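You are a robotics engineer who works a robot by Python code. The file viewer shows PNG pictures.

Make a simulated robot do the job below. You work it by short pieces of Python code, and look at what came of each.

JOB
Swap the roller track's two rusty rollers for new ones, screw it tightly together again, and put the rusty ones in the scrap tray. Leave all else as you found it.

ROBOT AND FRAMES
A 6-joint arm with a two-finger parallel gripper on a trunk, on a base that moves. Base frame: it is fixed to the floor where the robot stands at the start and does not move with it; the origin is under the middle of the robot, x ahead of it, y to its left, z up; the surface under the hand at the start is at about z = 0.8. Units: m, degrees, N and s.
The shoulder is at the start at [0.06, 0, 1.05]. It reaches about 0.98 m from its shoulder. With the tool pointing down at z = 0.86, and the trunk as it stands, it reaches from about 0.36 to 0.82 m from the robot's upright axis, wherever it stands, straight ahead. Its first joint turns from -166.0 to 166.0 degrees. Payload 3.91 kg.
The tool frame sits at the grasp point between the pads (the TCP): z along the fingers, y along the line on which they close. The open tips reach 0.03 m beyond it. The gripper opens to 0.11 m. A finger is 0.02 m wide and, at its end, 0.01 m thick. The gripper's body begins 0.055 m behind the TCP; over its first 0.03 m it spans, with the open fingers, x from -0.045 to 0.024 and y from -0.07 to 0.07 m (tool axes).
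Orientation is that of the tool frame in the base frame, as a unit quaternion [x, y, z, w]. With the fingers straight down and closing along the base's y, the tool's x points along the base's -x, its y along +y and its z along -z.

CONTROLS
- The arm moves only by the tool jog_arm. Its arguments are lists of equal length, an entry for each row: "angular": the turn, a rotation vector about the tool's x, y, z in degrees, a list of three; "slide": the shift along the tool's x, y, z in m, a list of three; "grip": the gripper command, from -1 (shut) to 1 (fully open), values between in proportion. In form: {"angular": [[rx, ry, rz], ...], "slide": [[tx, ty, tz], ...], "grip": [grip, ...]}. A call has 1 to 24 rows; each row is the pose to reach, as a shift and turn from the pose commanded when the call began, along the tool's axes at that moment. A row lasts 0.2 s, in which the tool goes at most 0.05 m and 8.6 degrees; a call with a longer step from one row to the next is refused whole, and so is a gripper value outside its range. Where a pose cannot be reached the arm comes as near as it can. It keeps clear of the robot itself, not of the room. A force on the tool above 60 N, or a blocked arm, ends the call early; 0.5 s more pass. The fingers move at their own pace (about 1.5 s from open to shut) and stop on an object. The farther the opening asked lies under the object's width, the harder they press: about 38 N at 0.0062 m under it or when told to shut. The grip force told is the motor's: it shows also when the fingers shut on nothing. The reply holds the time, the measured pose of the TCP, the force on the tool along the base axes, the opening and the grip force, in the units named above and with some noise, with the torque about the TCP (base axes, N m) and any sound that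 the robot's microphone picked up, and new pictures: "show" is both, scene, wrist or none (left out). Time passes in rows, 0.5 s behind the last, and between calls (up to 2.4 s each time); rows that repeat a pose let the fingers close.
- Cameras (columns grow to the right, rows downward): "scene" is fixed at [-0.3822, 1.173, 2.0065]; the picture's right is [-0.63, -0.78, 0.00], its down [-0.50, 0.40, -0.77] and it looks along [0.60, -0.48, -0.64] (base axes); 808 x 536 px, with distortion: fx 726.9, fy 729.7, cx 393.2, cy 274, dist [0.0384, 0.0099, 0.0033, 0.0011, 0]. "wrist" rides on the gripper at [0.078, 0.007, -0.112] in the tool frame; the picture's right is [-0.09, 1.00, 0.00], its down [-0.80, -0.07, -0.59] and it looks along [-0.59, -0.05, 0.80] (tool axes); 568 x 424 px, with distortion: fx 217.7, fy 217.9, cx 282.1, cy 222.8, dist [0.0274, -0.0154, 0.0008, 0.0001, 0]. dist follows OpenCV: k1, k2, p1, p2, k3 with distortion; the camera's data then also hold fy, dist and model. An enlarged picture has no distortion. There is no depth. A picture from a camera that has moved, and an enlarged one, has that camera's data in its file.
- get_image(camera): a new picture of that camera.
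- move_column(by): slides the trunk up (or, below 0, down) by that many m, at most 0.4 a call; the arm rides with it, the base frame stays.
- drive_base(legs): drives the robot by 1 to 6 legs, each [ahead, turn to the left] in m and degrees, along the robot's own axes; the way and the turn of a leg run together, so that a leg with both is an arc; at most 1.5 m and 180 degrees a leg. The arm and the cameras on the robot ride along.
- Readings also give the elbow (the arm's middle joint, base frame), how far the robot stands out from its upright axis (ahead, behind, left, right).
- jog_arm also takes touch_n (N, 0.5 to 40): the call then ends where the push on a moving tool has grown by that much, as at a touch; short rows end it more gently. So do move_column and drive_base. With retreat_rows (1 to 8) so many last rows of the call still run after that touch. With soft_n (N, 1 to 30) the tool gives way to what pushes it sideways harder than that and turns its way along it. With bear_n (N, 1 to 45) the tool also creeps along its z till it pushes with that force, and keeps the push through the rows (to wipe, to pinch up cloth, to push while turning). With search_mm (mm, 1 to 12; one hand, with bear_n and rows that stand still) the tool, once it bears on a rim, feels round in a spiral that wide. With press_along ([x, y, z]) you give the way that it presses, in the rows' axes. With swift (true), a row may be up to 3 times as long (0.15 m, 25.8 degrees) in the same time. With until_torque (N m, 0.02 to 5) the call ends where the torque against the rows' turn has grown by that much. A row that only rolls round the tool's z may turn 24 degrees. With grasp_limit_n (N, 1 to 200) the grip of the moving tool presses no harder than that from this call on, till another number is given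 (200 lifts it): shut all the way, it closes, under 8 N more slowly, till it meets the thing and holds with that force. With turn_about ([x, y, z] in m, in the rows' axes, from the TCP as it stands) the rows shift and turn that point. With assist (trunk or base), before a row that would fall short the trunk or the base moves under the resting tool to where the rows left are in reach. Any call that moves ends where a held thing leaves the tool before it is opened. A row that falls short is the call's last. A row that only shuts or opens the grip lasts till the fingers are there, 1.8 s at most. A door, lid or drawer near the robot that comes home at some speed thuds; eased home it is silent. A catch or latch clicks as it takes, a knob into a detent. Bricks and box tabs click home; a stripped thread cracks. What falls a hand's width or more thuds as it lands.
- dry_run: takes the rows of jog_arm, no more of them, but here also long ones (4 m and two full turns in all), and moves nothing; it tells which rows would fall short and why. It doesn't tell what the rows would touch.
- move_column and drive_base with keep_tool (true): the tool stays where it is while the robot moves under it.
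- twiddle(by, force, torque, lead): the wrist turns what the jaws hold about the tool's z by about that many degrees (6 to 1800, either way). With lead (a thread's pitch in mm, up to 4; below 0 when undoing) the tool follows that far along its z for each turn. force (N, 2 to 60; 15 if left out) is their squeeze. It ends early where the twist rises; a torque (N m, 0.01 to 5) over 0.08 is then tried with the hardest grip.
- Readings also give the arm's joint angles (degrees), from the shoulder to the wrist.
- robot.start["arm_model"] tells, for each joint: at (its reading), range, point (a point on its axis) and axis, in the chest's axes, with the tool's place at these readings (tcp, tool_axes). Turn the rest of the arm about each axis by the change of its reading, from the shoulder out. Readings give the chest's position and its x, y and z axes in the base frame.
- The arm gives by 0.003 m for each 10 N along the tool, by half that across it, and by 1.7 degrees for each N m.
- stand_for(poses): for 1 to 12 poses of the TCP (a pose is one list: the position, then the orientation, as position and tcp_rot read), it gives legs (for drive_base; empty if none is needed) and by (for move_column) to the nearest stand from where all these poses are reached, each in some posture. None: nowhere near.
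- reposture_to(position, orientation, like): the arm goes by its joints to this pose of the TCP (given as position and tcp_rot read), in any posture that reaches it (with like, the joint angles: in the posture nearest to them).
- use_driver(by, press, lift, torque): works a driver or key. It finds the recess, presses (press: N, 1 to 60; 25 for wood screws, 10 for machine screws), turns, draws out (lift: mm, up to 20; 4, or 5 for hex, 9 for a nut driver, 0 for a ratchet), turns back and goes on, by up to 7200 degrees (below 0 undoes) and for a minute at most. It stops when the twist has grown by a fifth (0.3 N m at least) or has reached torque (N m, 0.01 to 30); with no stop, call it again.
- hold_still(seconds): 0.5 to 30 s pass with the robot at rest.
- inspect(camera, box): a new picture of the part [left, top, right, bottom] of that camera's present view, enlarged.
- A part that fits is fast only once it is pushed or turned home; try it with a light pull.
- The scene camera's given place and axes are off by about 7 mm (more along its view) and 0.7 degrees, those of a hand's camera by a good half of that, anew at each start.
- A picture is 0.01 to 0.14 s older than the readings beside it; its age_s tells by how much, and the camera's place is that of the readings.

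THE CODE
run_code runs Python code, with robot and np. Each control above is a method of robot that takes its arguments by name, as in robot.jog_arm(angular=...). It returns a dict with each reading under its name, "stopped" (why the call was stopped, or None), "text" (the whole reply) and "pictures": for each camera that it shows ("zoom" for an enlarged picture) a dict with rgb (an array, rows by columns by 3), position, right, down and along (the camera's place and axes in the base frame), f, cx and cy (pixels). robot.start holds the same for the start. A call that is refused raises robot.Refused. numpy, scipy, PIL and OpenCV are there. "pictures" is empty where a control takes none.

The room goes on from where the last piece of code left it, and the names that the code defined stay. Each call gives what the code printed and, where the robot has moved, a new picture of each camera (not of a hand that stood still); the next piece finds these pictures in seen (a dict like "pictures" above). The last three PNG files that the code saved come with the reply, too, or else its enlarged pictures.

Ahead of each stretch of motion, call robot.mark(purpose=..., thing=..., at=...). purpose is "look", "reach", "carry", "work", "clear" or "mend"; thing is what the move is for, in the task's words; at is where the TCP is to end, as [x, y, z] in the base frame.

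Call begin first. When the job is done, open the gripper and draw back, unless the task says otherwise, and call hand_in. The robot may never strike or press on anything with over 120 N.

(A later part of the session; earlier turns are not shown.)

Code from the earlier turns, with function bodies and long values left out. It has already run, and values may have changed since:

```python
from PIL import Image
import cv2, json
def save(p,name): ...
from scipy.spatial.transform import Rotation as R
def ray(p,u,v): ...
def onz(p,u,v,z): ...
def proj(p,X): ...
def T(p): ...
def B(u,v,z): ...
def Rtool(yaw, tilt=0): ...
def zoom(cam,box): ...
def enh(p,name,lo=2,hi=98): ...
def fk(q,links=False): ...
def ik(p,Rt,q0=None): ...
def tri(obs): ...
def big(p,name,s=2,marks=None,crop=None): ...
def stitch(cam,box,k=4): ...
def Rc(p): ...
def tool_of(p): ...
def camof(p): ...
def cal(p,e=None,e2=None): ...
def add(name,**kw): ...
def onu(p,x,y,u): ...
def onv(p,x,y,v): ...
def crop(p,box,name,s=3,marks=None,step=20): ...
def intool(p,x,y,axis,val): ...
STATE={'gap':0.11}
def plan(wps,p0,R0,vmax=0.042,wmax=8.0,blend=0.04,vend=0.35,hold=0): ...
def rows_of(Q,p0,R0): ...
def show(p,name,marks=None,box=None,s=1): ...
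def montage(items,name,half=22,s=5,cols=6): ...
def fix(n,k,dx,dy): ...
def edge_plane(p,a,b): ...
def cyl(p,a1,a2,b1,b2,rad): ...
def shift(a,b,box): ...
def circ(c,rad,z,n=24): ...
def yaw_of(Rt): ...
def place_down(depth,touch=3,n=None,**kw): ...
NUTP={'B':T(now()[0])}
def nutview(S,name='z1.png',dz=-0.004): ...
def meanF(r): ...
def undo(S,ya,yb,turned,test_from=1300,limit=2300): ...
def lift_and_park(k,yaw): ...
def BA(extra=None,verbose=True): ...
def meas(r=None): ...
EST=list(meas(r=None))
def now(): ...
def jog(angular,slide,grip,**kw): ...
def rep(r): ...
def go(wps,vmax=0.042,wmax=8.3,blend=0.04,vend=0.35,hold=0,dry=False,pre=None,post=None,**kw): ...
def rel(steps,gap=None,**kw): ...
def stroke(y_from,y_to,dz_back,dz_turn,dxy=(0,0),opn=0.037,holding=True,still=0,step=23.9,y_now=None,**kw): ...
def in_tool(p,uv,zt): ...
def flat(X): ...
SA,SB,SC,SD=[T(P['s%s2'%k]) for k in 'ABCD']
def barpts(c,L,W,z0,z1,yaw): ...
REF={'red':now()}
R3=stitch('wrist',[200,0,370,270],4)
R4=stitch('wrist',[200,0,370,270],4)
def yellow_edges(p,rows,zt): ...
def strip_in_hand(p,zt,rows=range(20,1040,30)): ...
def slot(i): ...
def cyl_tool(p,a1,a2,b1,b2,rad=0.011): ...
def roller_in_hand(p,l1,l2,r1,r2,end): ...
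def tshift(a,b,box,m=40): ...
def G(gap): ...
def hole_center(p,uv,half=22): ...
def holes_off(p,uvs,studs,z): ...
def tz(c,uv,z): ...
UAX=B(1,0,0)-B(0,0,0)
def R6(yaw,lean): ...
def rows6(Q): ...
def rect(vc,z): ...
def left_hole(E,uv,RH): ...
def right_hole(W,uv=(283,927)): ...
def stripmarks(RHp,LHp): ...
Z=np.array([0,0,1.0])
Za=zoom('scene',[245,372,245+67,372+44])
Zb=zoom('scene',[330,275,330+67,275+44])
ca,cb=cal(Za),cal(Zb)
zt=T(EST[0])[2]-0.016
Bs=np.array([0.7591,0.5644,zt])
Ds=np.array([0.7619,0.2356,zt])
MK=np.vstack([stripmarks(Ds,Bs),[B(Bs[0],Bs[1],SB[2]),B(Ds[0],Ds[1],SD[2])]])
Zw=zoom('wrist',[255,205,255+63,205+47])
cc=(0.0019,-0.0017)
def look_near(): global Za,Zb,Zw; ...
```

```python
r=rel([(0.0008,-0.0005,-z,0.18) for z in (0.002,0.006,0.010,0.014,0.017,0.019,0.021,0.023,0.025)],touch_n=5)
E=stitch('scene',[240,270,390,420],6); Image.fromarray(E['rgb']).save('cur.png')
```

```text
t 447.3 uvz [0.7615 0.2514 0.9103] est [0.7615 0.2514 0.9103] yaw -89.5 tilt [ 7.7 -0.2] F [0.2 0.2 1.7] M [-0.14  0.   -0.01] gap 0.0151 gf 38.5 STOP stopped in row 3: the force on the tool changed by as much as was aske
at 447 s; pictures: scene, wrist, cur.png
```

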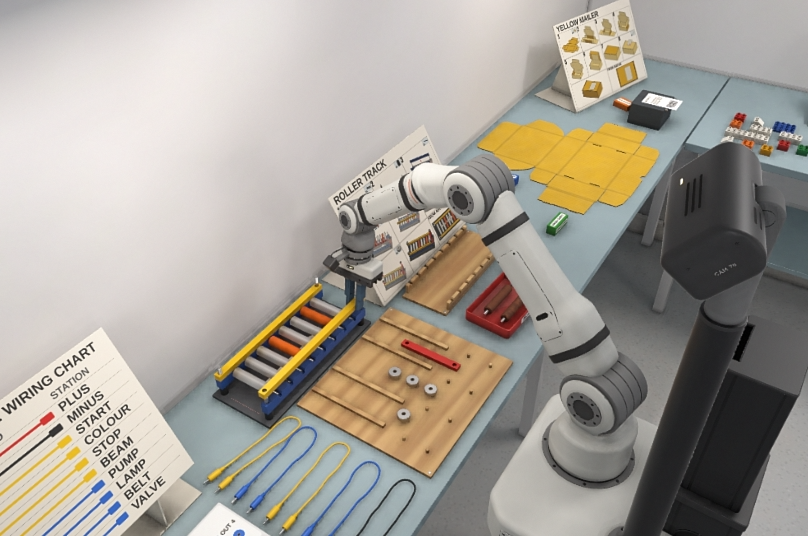

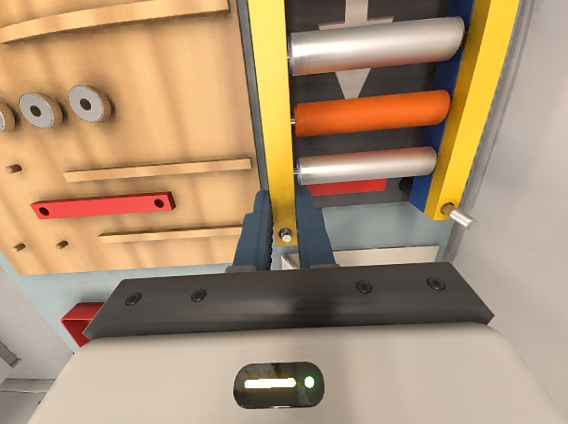

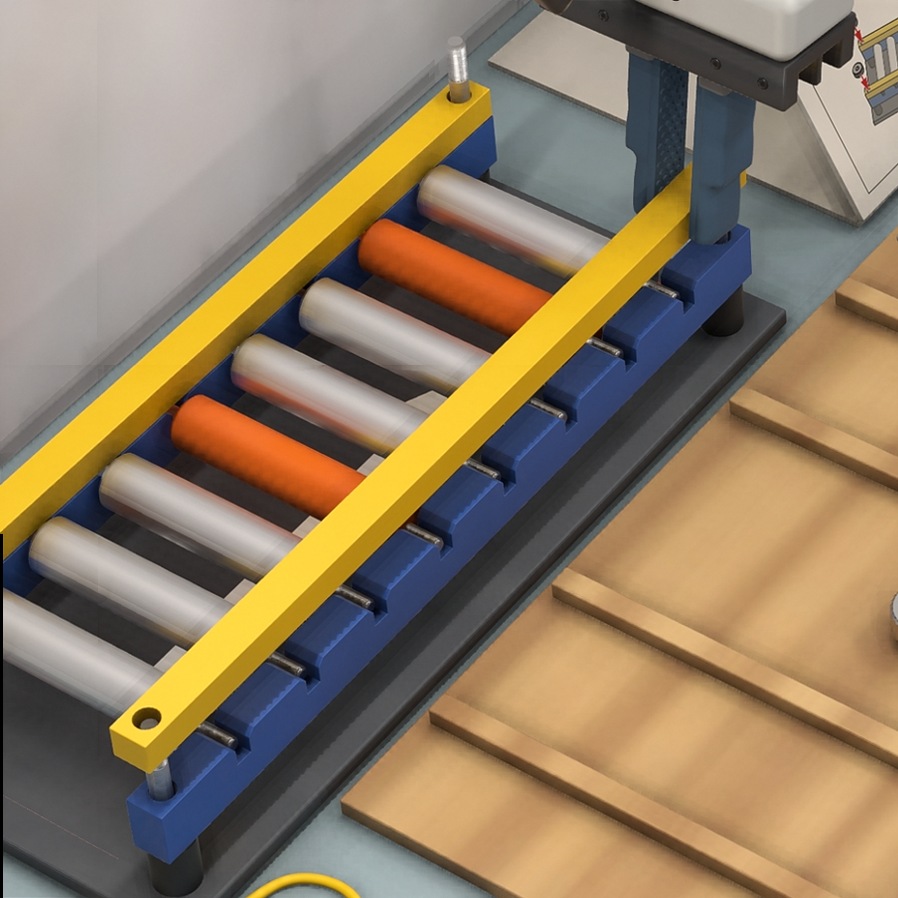

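```python
look_near(); print(r['text'])
```

```text
time: 447.3
position: [0.6469, 0.4736, 0.91]
tcp_rot: [0.584, 0.809, 0.041, -0.053]
ft_force: [0.1, 0.2, 1.7]
moment: [-0.13, -0.04, -0.01]
finger_gap: 0.0151
gripper_force: 38.5
joint angles: [11.5, 42.2, 0.0, 87.6, 9.7, 52.0, 72.0]
elbow: [0.3488, 0.4106, 1.3211]
joints allow a turn about the tool's z of: [100.0, -240.0]
trunk travel left (down, up): [-0.475, 0.135]
robot x, y, heading: [-0.0048, 0.3596, 18.0]
stands out: [0.71, 0.26, 0.263, 0.263]
chest position: [-0.004, 0.3599, 1.0494]
chest axes: [[0.951, 0.3093, -0.0001], [-0.3093, 0.951, -0.0001], [0.0, 0.0001, 1.0]]
stopped in row 3: the force on the tool changed by as much as was asked; the commanded pose now lies on the row's line, as far along as the tool got
at 447 s; pictures: z1.png, z2.png, w.png
```

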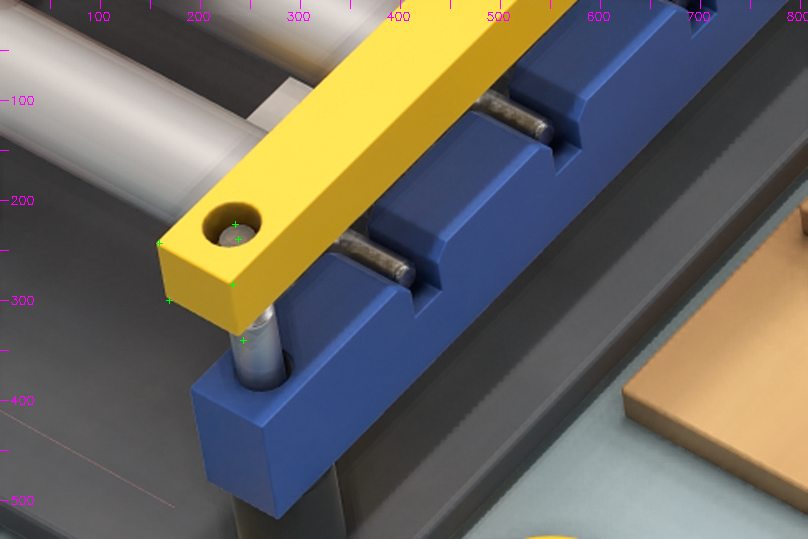

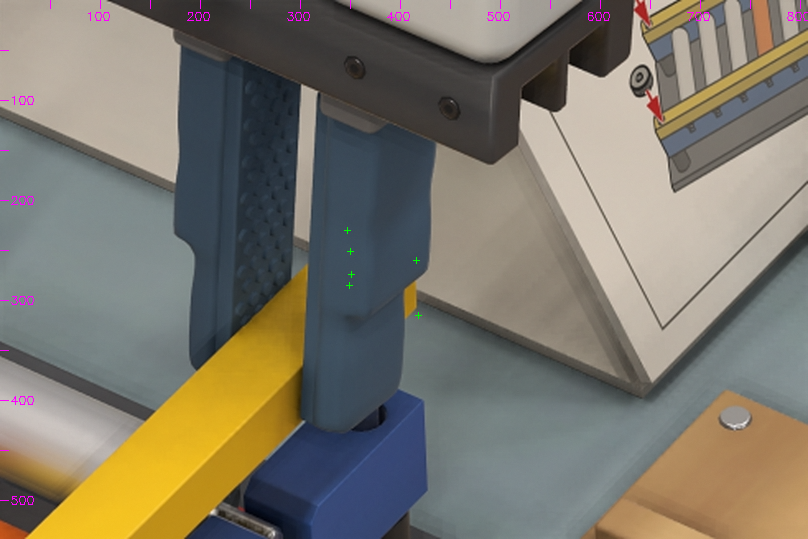

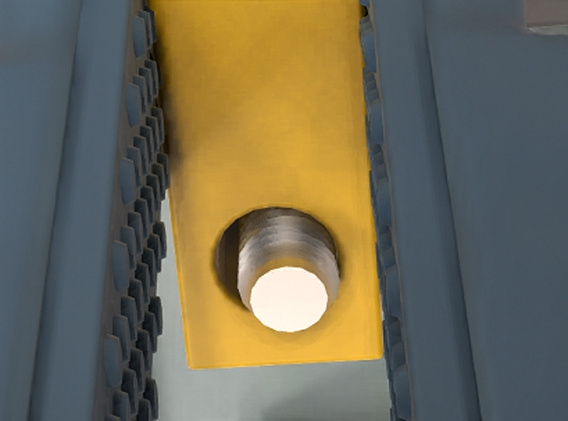

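```python
cc=(0.0013,-0.0002)
r=rel([(0.0007,0,0.0008,0.1),(*cc,0.0005,0.22)]+[(*cc,-z,0.22) for z in (0.001,0.003,0.006,0.010,0.014,0.017,0.019,0.021,0.023,0.025)],touch_n=5)
E=stitch('scene',[240,270,390,420],6); Image.fromarray(E['rgb']).save('cur.png')
Zw=zoom('wrist',[245,190,245+95,190+71]); Image.fromarray(Zw['rgb']).save('w.png')
```

```text
t 448.9 uvz [0.7635 0.2505 0.9108] est [0.7635 0.2505 0.9108] yaw -89.1 tilt [7.8 0.2] F [-0.9 -0.4  1.3] M [-0.11  0.01 -0.03] gap 0.0151 gf 38.1 STOP stopped in row 5: the force on the tool changed by as much as was aske
at 449 s; pictures: scene, wrist, cur.png, w.png
```

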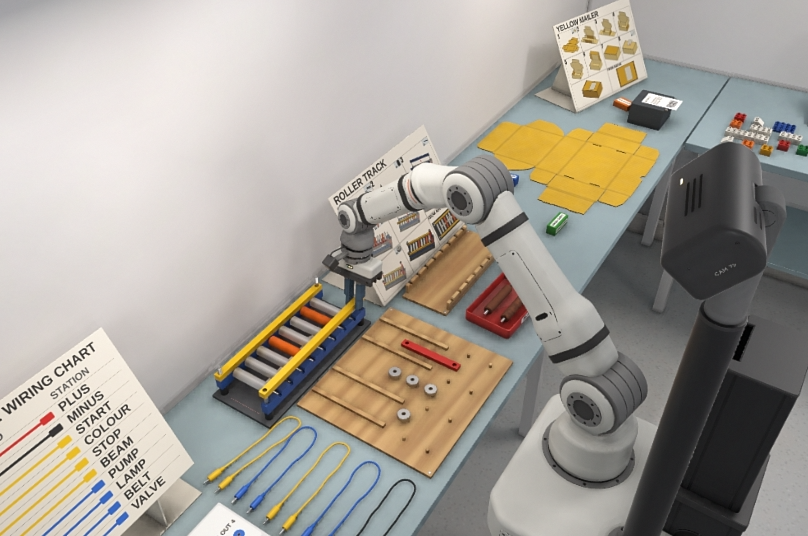

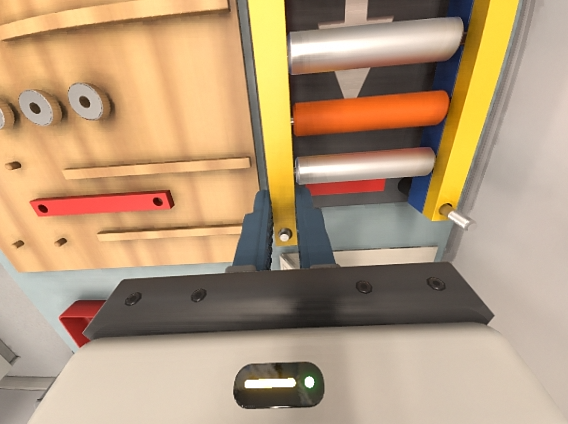

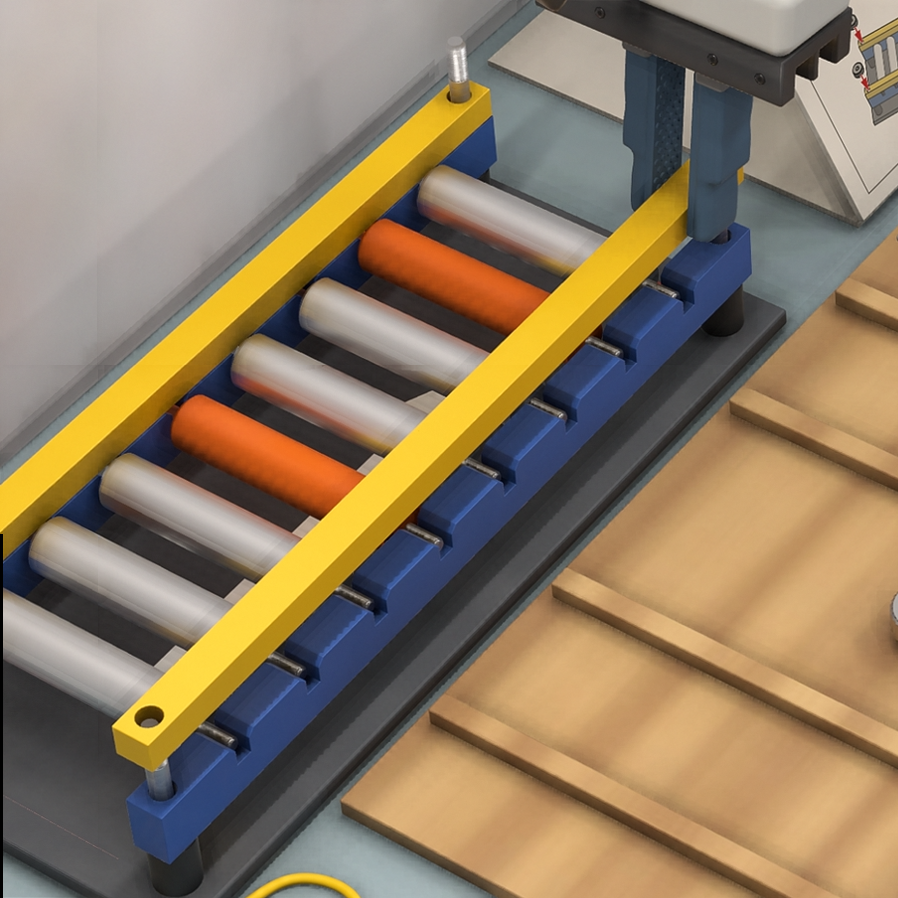

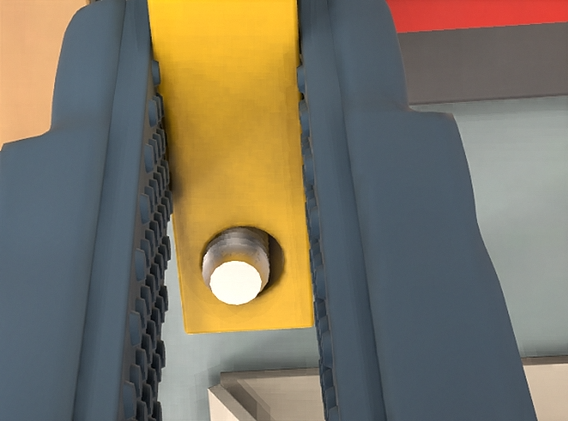

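```python
cc=(-0.0009,0.0)
r=rel([(*cc,0.0006,-0.15),(*cc,0.0,-0.15)]+[(*cc,-z,-0.15) for z in (0.0015,0.003,0.006,0.010,0.014,0.017,0.019,0.021,0.023,0.025)],touch_n=6)
E=stitch('scene',[240,270,390,420],6); Image.fromarray(E['rgb']).save('cur.png')
Zw=zoom('wrist',[245,190,245+95,190+71]); Image.fromarray(Zw['rgb']).save('w.png')
```

```text
t 450.6 uvz [0.7628 0.2487 0.9107] est [0.7628 0.2487 0.9107] yaw -89.2 tilt [7.8 0.1] F [-0.5 -0.4  2.1] M [-0.13  0.03 -0.02] gap 0.0151 gf 37.8 STOP stopped in row 6: the force on the tool changed by as much as was aske
at 451 s; pictures: scene, wrist, cur.png, w.png
```

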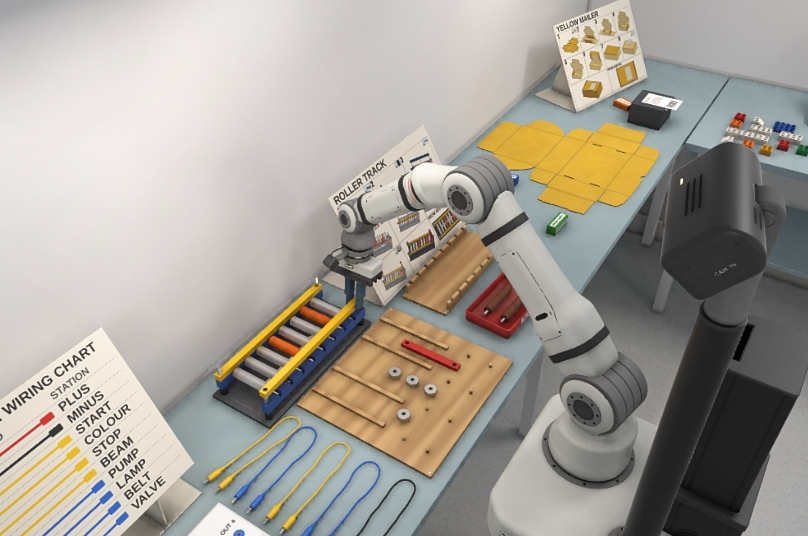

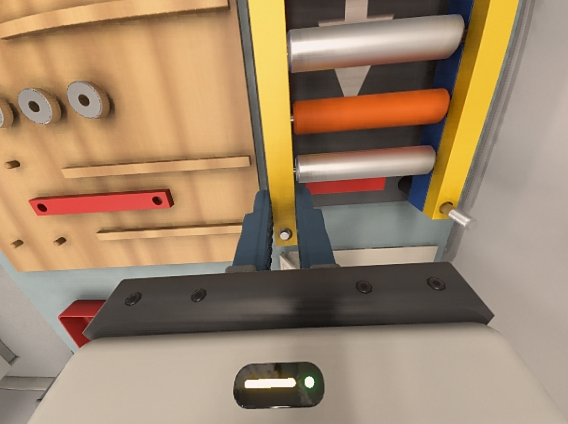

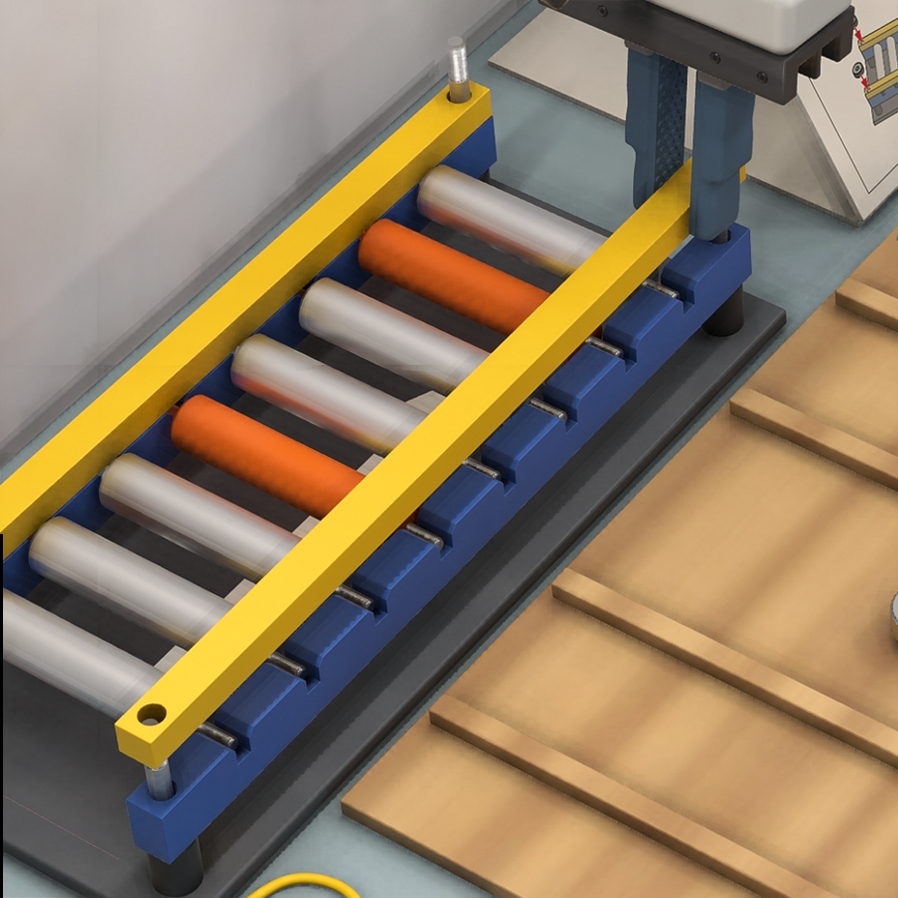

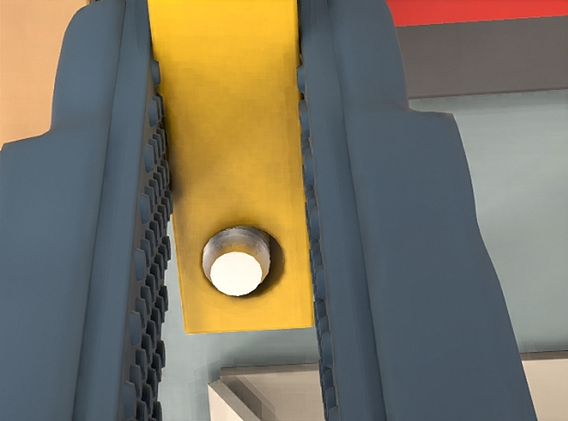

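```python
r=rel([(-0.0004,0.0005,-0.0002,-0.05),(-0.0008,0.0010,-0.0004,-0.1),(-0.0012,0.0016,-0.0006,-0.15),(-0.0012,0.0016,-0.0015,-0.15),(-0.0011,0.0015,-0.003,-0.15),(-0.0011,0.0015,-0.005,-0.15)],touch_n=7)
look_near()
```

```text
t 452.1 uvz [0.7614 0.251  0.9065] est [0.7616 0.2504 0.906 ] yaw -89.3 tilt [7.9 0.1] F [-0.1 -1.6  0.6] M [-0.13 -0.   -0.13] gap 0.0151 gf 38.4
at 452 s; pictures: scene, wrist, z1.png, z2.png, w.png
```

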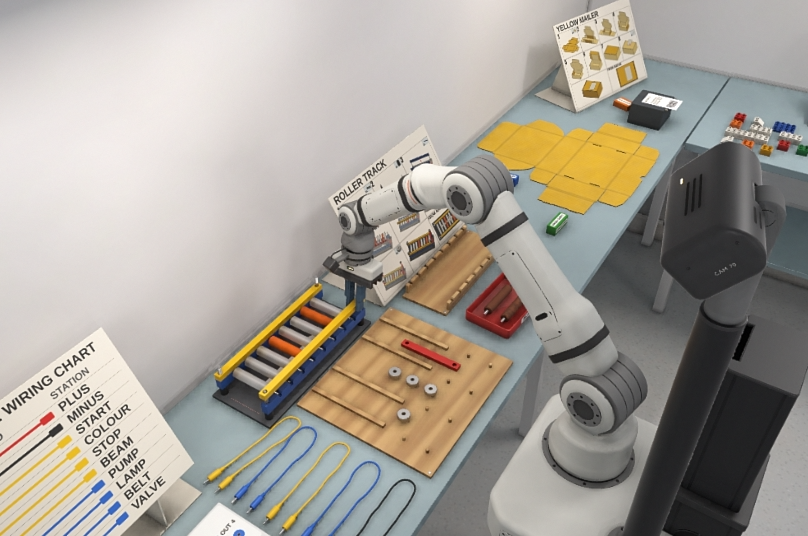

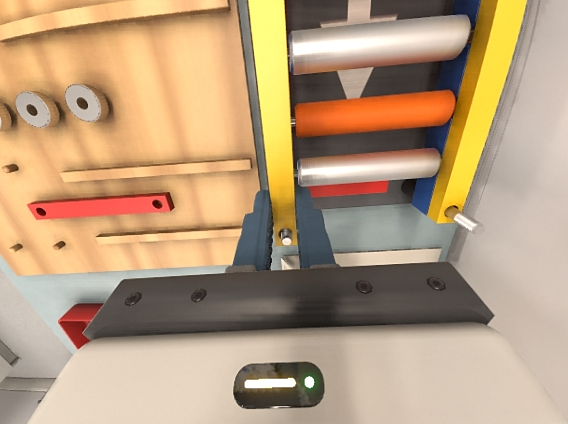

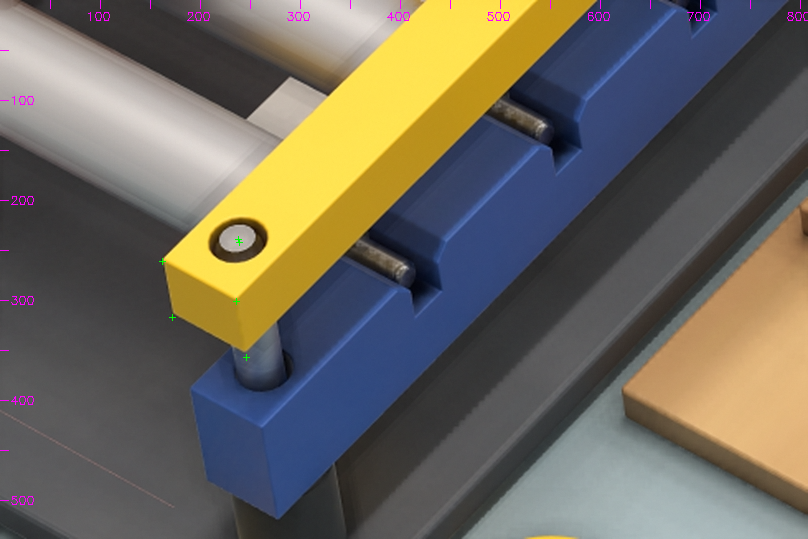

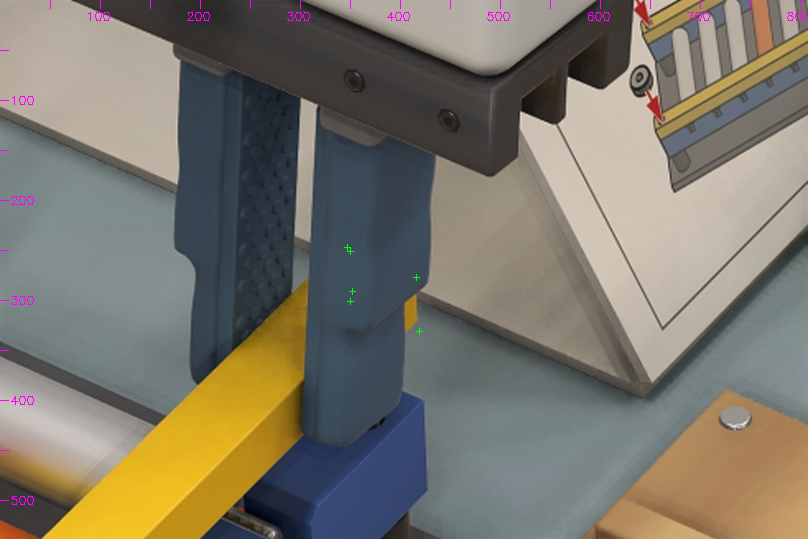

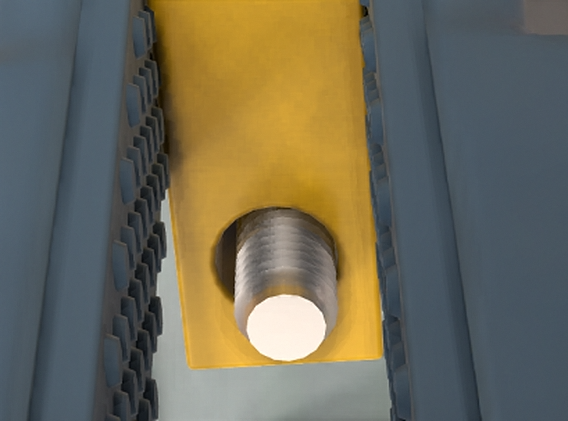

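```python
r=rel([(0,-0.0002,-z,0) for z in (0.002,0.005,0.008,0.011,0.014,0.016,0.018,0.020,0.021)],touch_n=7)
E=stitch('scene',[240,270,390,420],6); Image.fromarray(E['rgb']).save('cur.png')
Za=zoom('scene',[245,372,245+67,372+44]); Image.fromarray(Za['rgb']).save('z1.png')
```

```text
t 454.5 uvz [0.7615 0.2502 0.8883] est [0.7615 0.2502 0.8883] yaw -89.4 tilt [ 8.6 -0.1] F [ 1.4 -0.9  1.1] M [-0.07 -0.06 -0.02] gap 0.0151 gf 38.0 STOP stopped in row 9: the force on the tool changed by as much as was aske
at 454 s; pictures: scene, wrist, cur.png, z1.png
```

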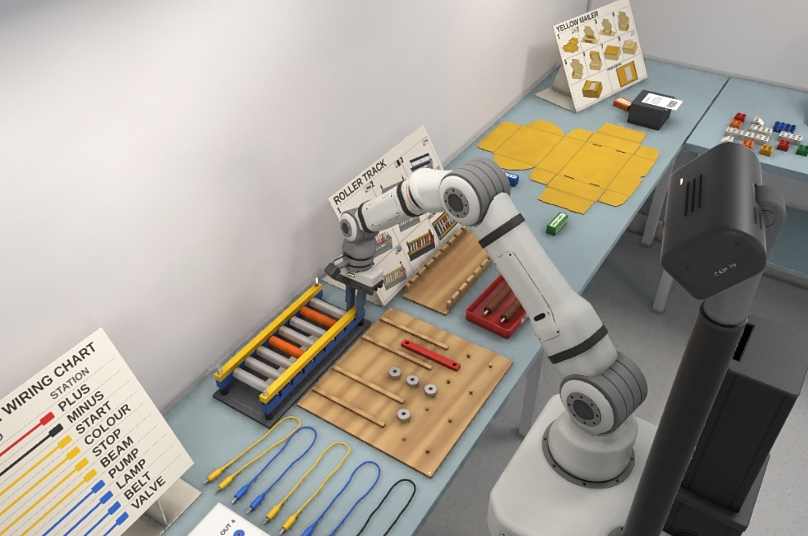

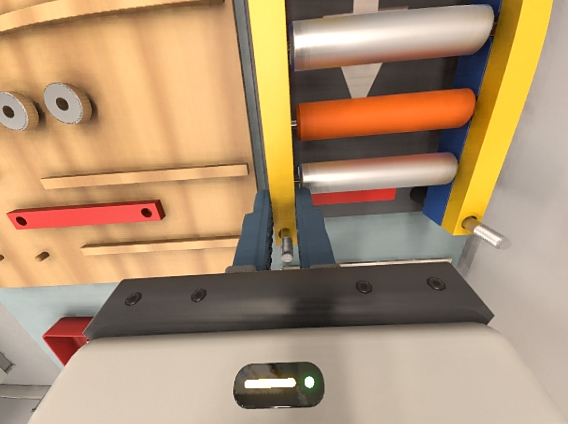

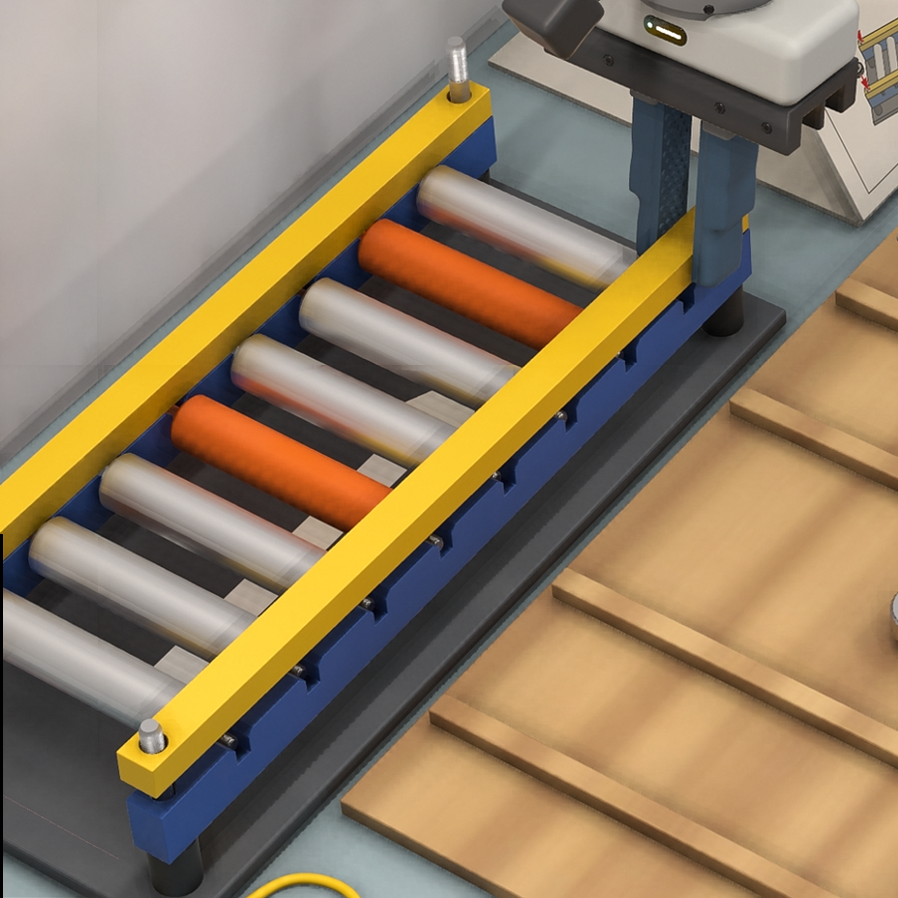

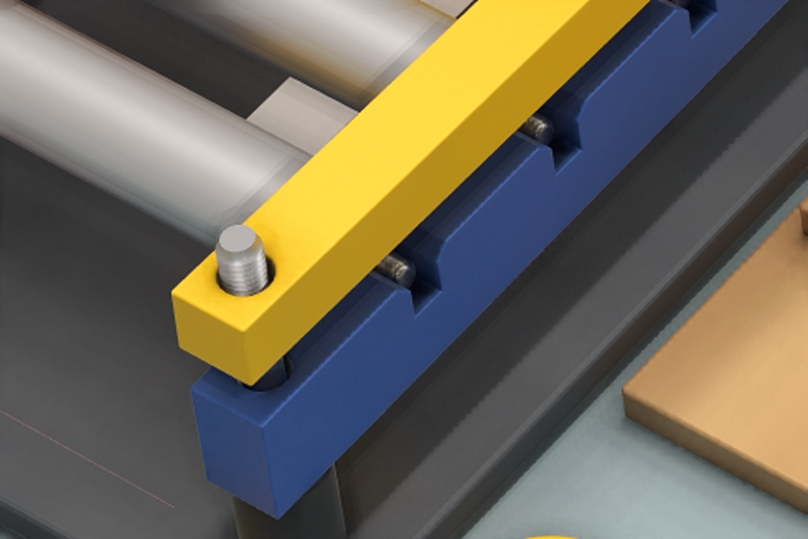

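```python
def tipmove(steps,**kw):
    """steps: (du,dv,dz,dyaw,dlean) about the point between the pads at the strip"""
    p0,R0=now(); c0=p0+R0@np.array([0,0,0.023]); ang=[];sl=[]
    for s in steps:
        Rn=R.from_rotvec(UAX*s[4]+Z*s[3],degrees=True).as_matrix()@R0
        pn=c0+B(*s[:3])-Rn@np.array([0,0,0.023])
        ang.append(R.from_matrix(R0.T@Rn).as_rotvec(degrees=True).tolist()); sl.append((R0.T@(pn-p0)).tolist())
    return jog(ang,sl,[G(STATE['gap'])]*len(steps),**kw)
r=tipmove([(0.0003,-0.0004,0,-0.05,-0.2),(0.0006,-0.0008,0,-0.1,-0.5),(0.0006,-0.0008,0,-0.2,-0.9),(0.0006,-0.0008,0,-0.15,-1.3),(0.0006,-0.0008,0,-0.1,-1.7)],touch_n=7)
Za=zoom('scene',[245,372,245+67,372+44]); Image.fromarray(Za['rgb']).save('z1.png')
```

```text
t 455.7 uvz [0.7617 0.2507 0.8882] est [0.7619 0.2503 0.8883] yaw -89.5 tilt [ 6.4 -0. ] F [-0.9 -0.4  0.8] M [0.19 0.02 0.19] gap 0.0151 gf 38.0
at 456 s; pictures: scene, wrist, z1.png
```

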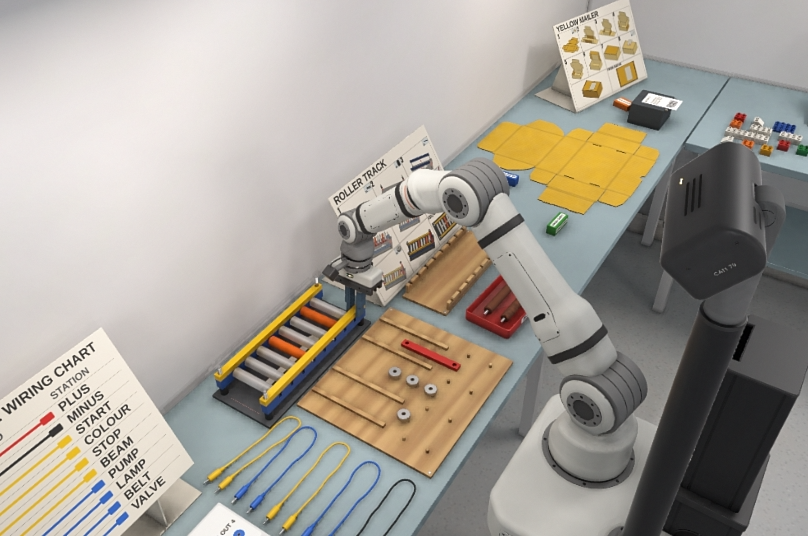

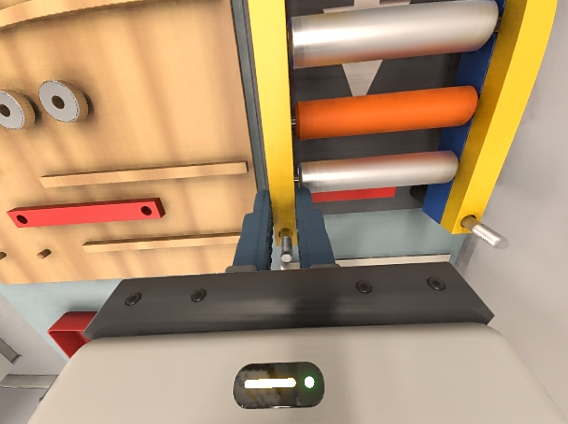

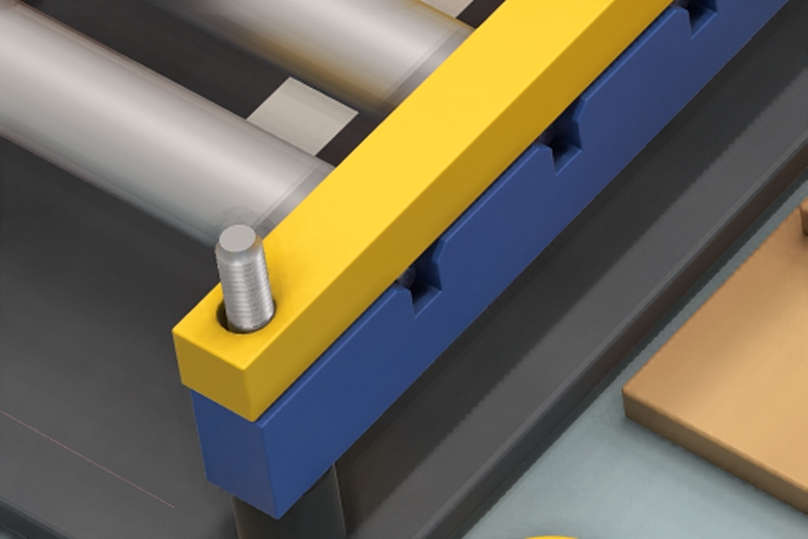

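```python
E=stitch('scene',[385,325,475,410],6); ce=cal(E); Image.fromarray(E['rgb']).save('cur.png')
zt=0.8198
print(proj(ce,np.array([B(0.5709+0.062,0.2349,zt),B(0.5709-0.062,0.2349,zt)])))
def hole_any(p,uv,half=22,ch=0):
    x,y=int(uv[0]),int(uv[1]); g=p['rgb'][y-half:y+half+1,x-half:x+half+1,ch].astype(float)
    ring=np.median(g[g>np.percentile(g,60)]); m=(g<0.68*ring).astype('uint8')
    n,lab,st,ce_=cv2.connectedComponentsWithStats(m); k=lab[half,half]
    cs,_=cv2.findContours((lab==k).astype('uint8'),cv2.RETR_EXTERNAL,cv2.CHAIN_APPROX_NONE); el=cv2.fitEllipse(cs[0])
    return np.array(el[0])+[x-half,y-half],np.round(el[1],1)
hs=[]
for uv in proj(ce,np.array([B(0.5709+0.062,0.2349,zt),B(0.5709-0.062,0.2349,zt)])):
    h,e=hole_any(E,uv,18); hs.append(T(onz(ce,*h,zt))); print(h,e,hs[-1])
hs=np.array(hs); print(hs.mean(0),np.degrees(np.arctan2(hs[0,1]-hs[1,1],hs[0,0]-hs[1,0])),np.linalg.norm(hs[0]-hs[1]))
for k,q in NUTP.items():
    uv=proj(ce,B(q[0],q[1],0.8248))[0]
    try:
        h,e=hole_any(E,uv,16,2); print(k,uv.round(0),T(onz(ce,*h,0.8248)),e,q)
    except Exception as ex: print(k,uv,ex)
Image.fromarray(R4['rgb']).save('r4.png'); Image.fromarray(R3['rgb']).save('r3.png')
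```

```text
[[128.7191 107.38  ]
 [412.3806 238.133 ]]
[131.0252 109.1043] [17.4 24.5] [0.6317 0.2352 0.8198]
[415.5586 238.5348] [18.5 25.6] [0.5078 0.2344 0.8198]
[0.5697 0.2348 0.8198] 0.3520979002157269 0.12385161003116986
B [110. 533.] [0.5264 0.413  0.8248] [11.9 27.2] [0.5253 0.4151 0.8401]
A [276. 381.] [0.5141 0.3262 0.8248] [18.  23.8] [0.5128 0.3255 0.8381]
D [162. 326.] [0.5602 0.3255 0.8248] [17.3 23.5] [0.5607 0.3255 0.8379]
C [ 59. 278.] [0.6048 0.3267 0.8248] [17.  23.1] [0.6044 0.3263 0.8376]
at 456 s; pictures: cur.png, r4.png, r3.png
```

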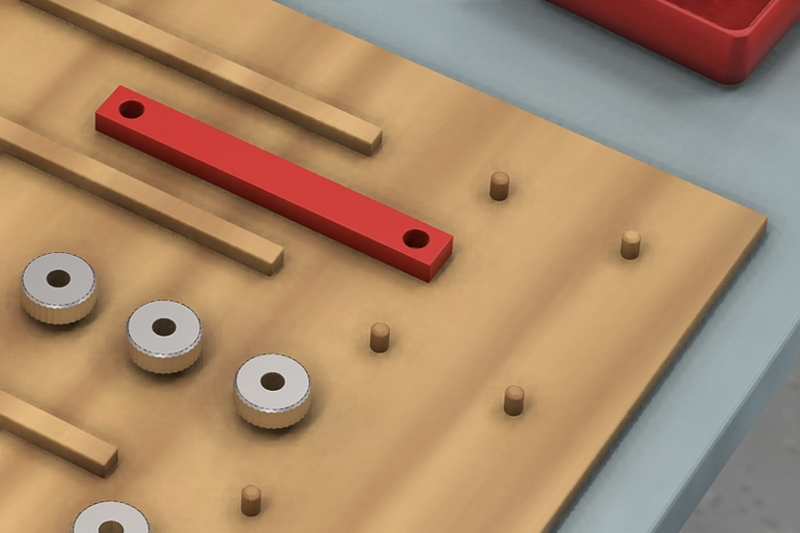

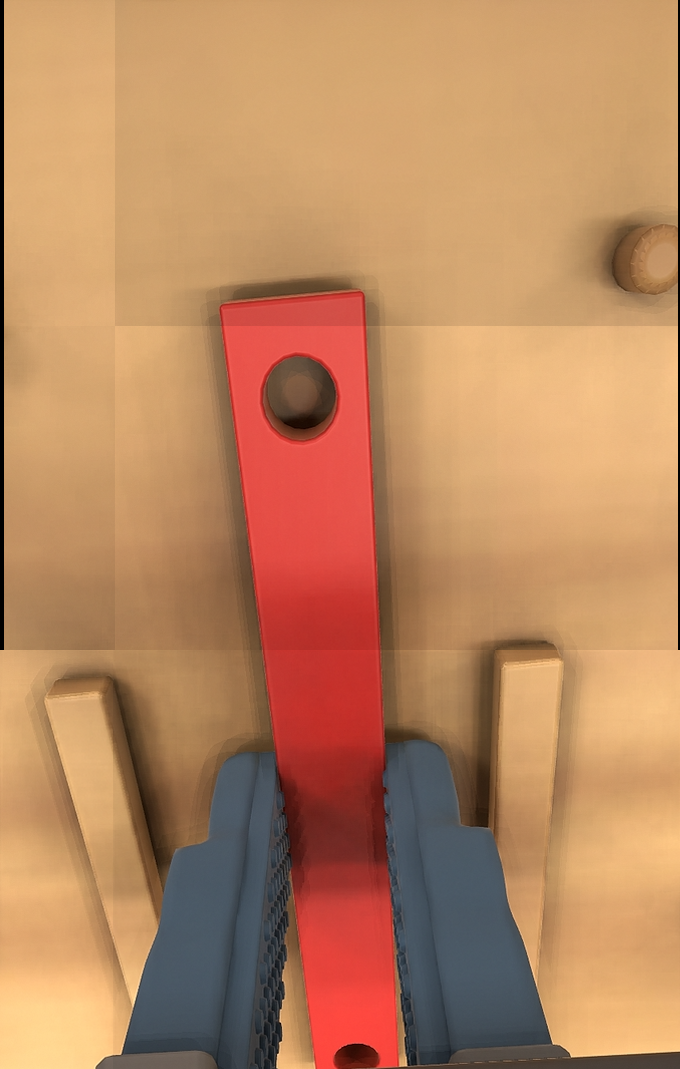

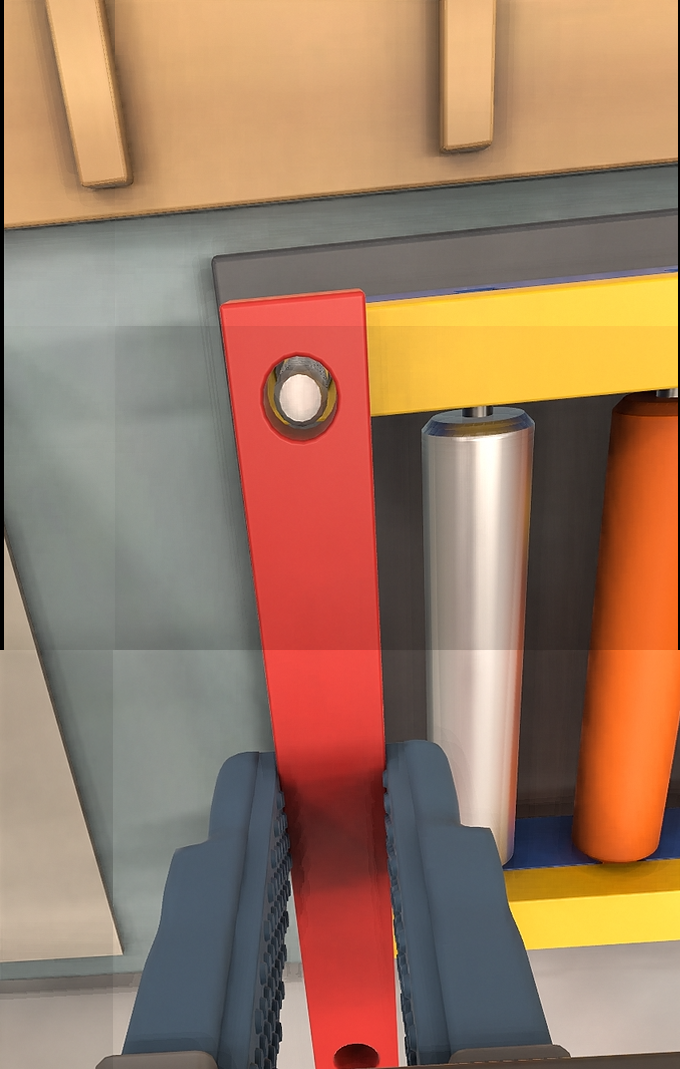

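```python
q=np.array([0.5705,0.2349,0.8400])
robot.mark(purpose='reach',thing='red bar',at=B(*q).tolist())
p0,R0=now(); t0=T(p0); STATE['gap']=0.025
Qp=plan([(t0[0],t0[1],0.945,-86,0.025),(0.60,0.236,0.93,-10,0.028),(q[0],q[1],0.89,0.4,0.028),(q[0],q[1],q[2],0.4,0.028)],p0,R0,0.036,7.6,[0.012,0.04,0.02],0.25,1)
lean=6.4*np.clip(1-(np.arange(len(Qp))-1)/6.0,0,1)
Q6=[(*t0,yaw_of(R0),0.025,6.4)]+[(*a,l) for a,l in zip(Qp,lean)]
rw=rows6(Q6); rw['angular'][0]=[0,0,0]; rw['slide'][0]=[0,0,0]
print(len(Q6)); print(np.array(Q6).round(3))
r=jog(**rw); STATE['gap']=0.028
W=stitch('wrist',[200,0,370,270],4); Image.fromarray(W['rgb']).save('w.png')
print(hole_any(W,(300,397),60),hole_any(R4,(300,397),60))
E=stitch('scene',[200,270,390,430],5); Image.fromarray(E['rgb']).save('cur.png')
```

```text
18
[[  0.762   0.25    0.888 -89.495   0.025   6.4  ]
 [  0.762   0.25    0.908 -88.29    0.025   6.4  ]
 [  0.759   0.25    0.941 -84.979   0.025   6.4  ]
 [  0.744   0.249   0.943 -77.473   0.025   5.333]
 [  0.728   0.247   0.942 -69.967   0.026   4.267]
 [  0.712   0.246   0.94  -62.461   0.026   3.2  ]
 [  0.696   0.244   0.939 -54.955   0.026   2.133]
 [  0.68    0.243   0.937 -47.449   0.027   1.067]
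 [  0.664   0.242   0.936 -39.943   0.027   0.   ]
 [  0.648   0.24    0.934 -32.437   0.027   0.   ]
 [  0.632   0.239   0.933 -24.931   0.027   0.   ]
 [  0.615   0.237   0.929 -17.425   0.028   0.   ]
 [  0.598   0.236   0.922  -9.919   0.028   0.   ]
 [  0.579   0.235   0.901  -2.528   0.028   0.   ]
 [  0.57    0.235   0.867   0.4     0.028   0.   ]
 [  0.57    0.235   0.849   0.4     0.028   0.   ]
 [  0.57    0.235   0.84    0.4     0.028   0.   ]
 [  0.57    0.235   0.84    0.4     0.028   0.   ]]
t 460.0 uvz [0.5732 0.2337 0.8398] est [0.5722 0.2341 0.8399] yaw 0.3 tilt [-0.2 -0.1] F [-0.5 -0.2  0.6] M [-0.01  0.01 -0.02] gap 0.0271 gf 0.1
(array([302.6827, 385.1959]), array([75.7, 85.9])) (array([299.3045, 398.0088]), array([74.7, 84.8]))
at 460 s; pictures: scene, wrist, w.png, cur.png
```

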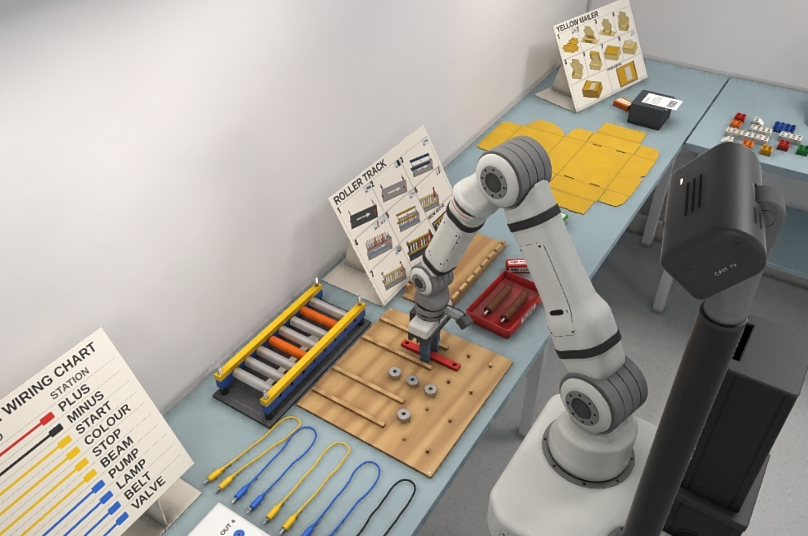

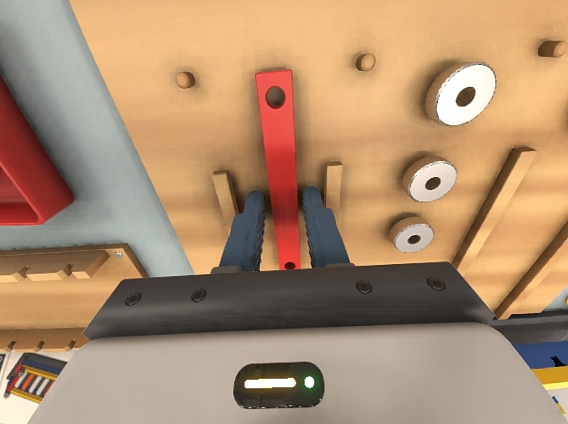

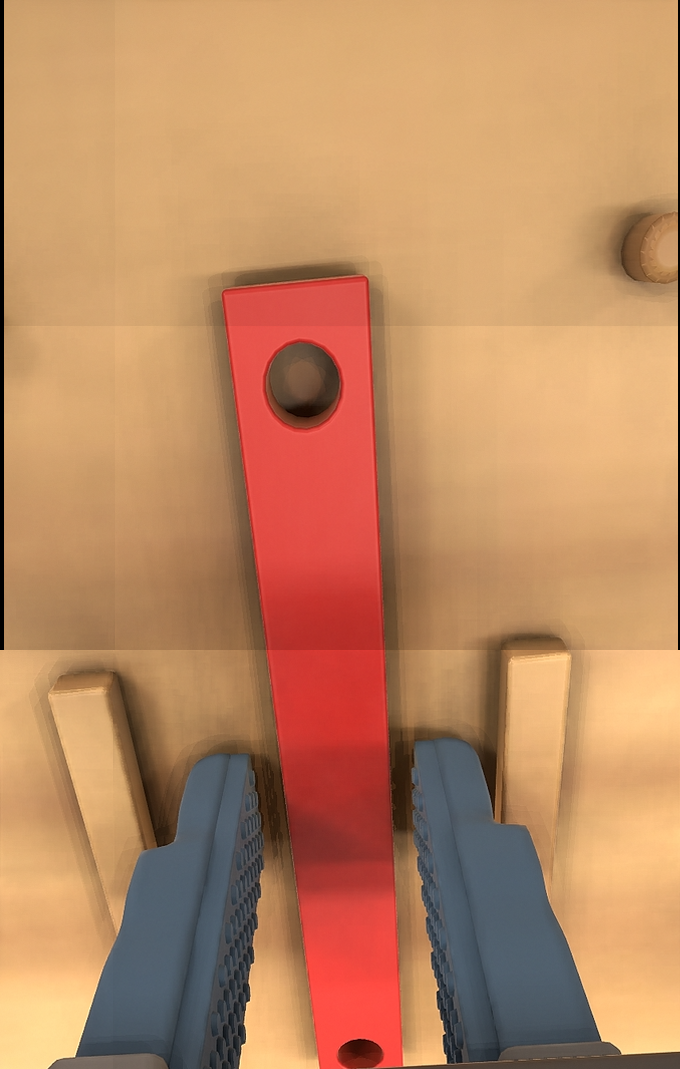

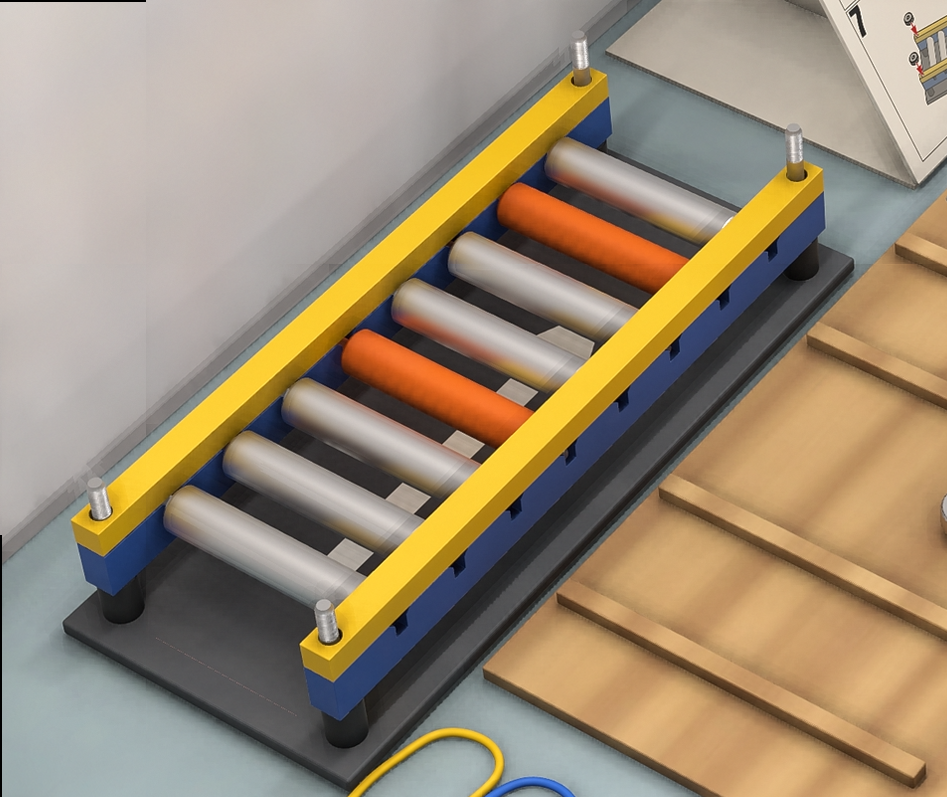

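```python
r=rel([(-0.0015,0.0005,0),(-0.0015,0.0005,0,0,0.0)])
robot.mark(purpose='carry',thing='red bar',at=REF['red'][0].tolist())
t0=T(EST[0])
r=go([(t0[0],t0[1],0.948,0.4,0.0),(0.8252,0.2349,0.948,0.5,0.0),(0.8252,0.2349,0.9355,0.5,0.0)],blend=[0.025,0.012],vend=0.25,vmax=0.024,hold=1)
W=stitch('wrist',[200,0,370,270],4); Image.fromarray(W['rgb']).save('w.png')
E=stitch('scene',[295,265,395,335],6); Image.fromarray(E['rgb']).save('cur.png')
```

```text
t 460.8 uvz [0.571  0.2347 0.8395] est [0.5708 0.2347 0.8398] yaw 0.3 tilt [-0.1 -0.1] F [ 0.1 -0.9  0.7] M [0.02 0.02 0.03] gap 0.0168 gf 38.3
t 464.6 uvz [0.8241 0.2383 0.936 ] est [0.8245 0.2371 0.9358] yaw 0.3 tilt [-0.2 -0. ] F [-0.4 -1.1  0.4] M [ 0.03 -0.02  0.  ] gap 0.0168 gf 37.8
at 465 s; pictures: scene, wrist, w.png, cur.png
```

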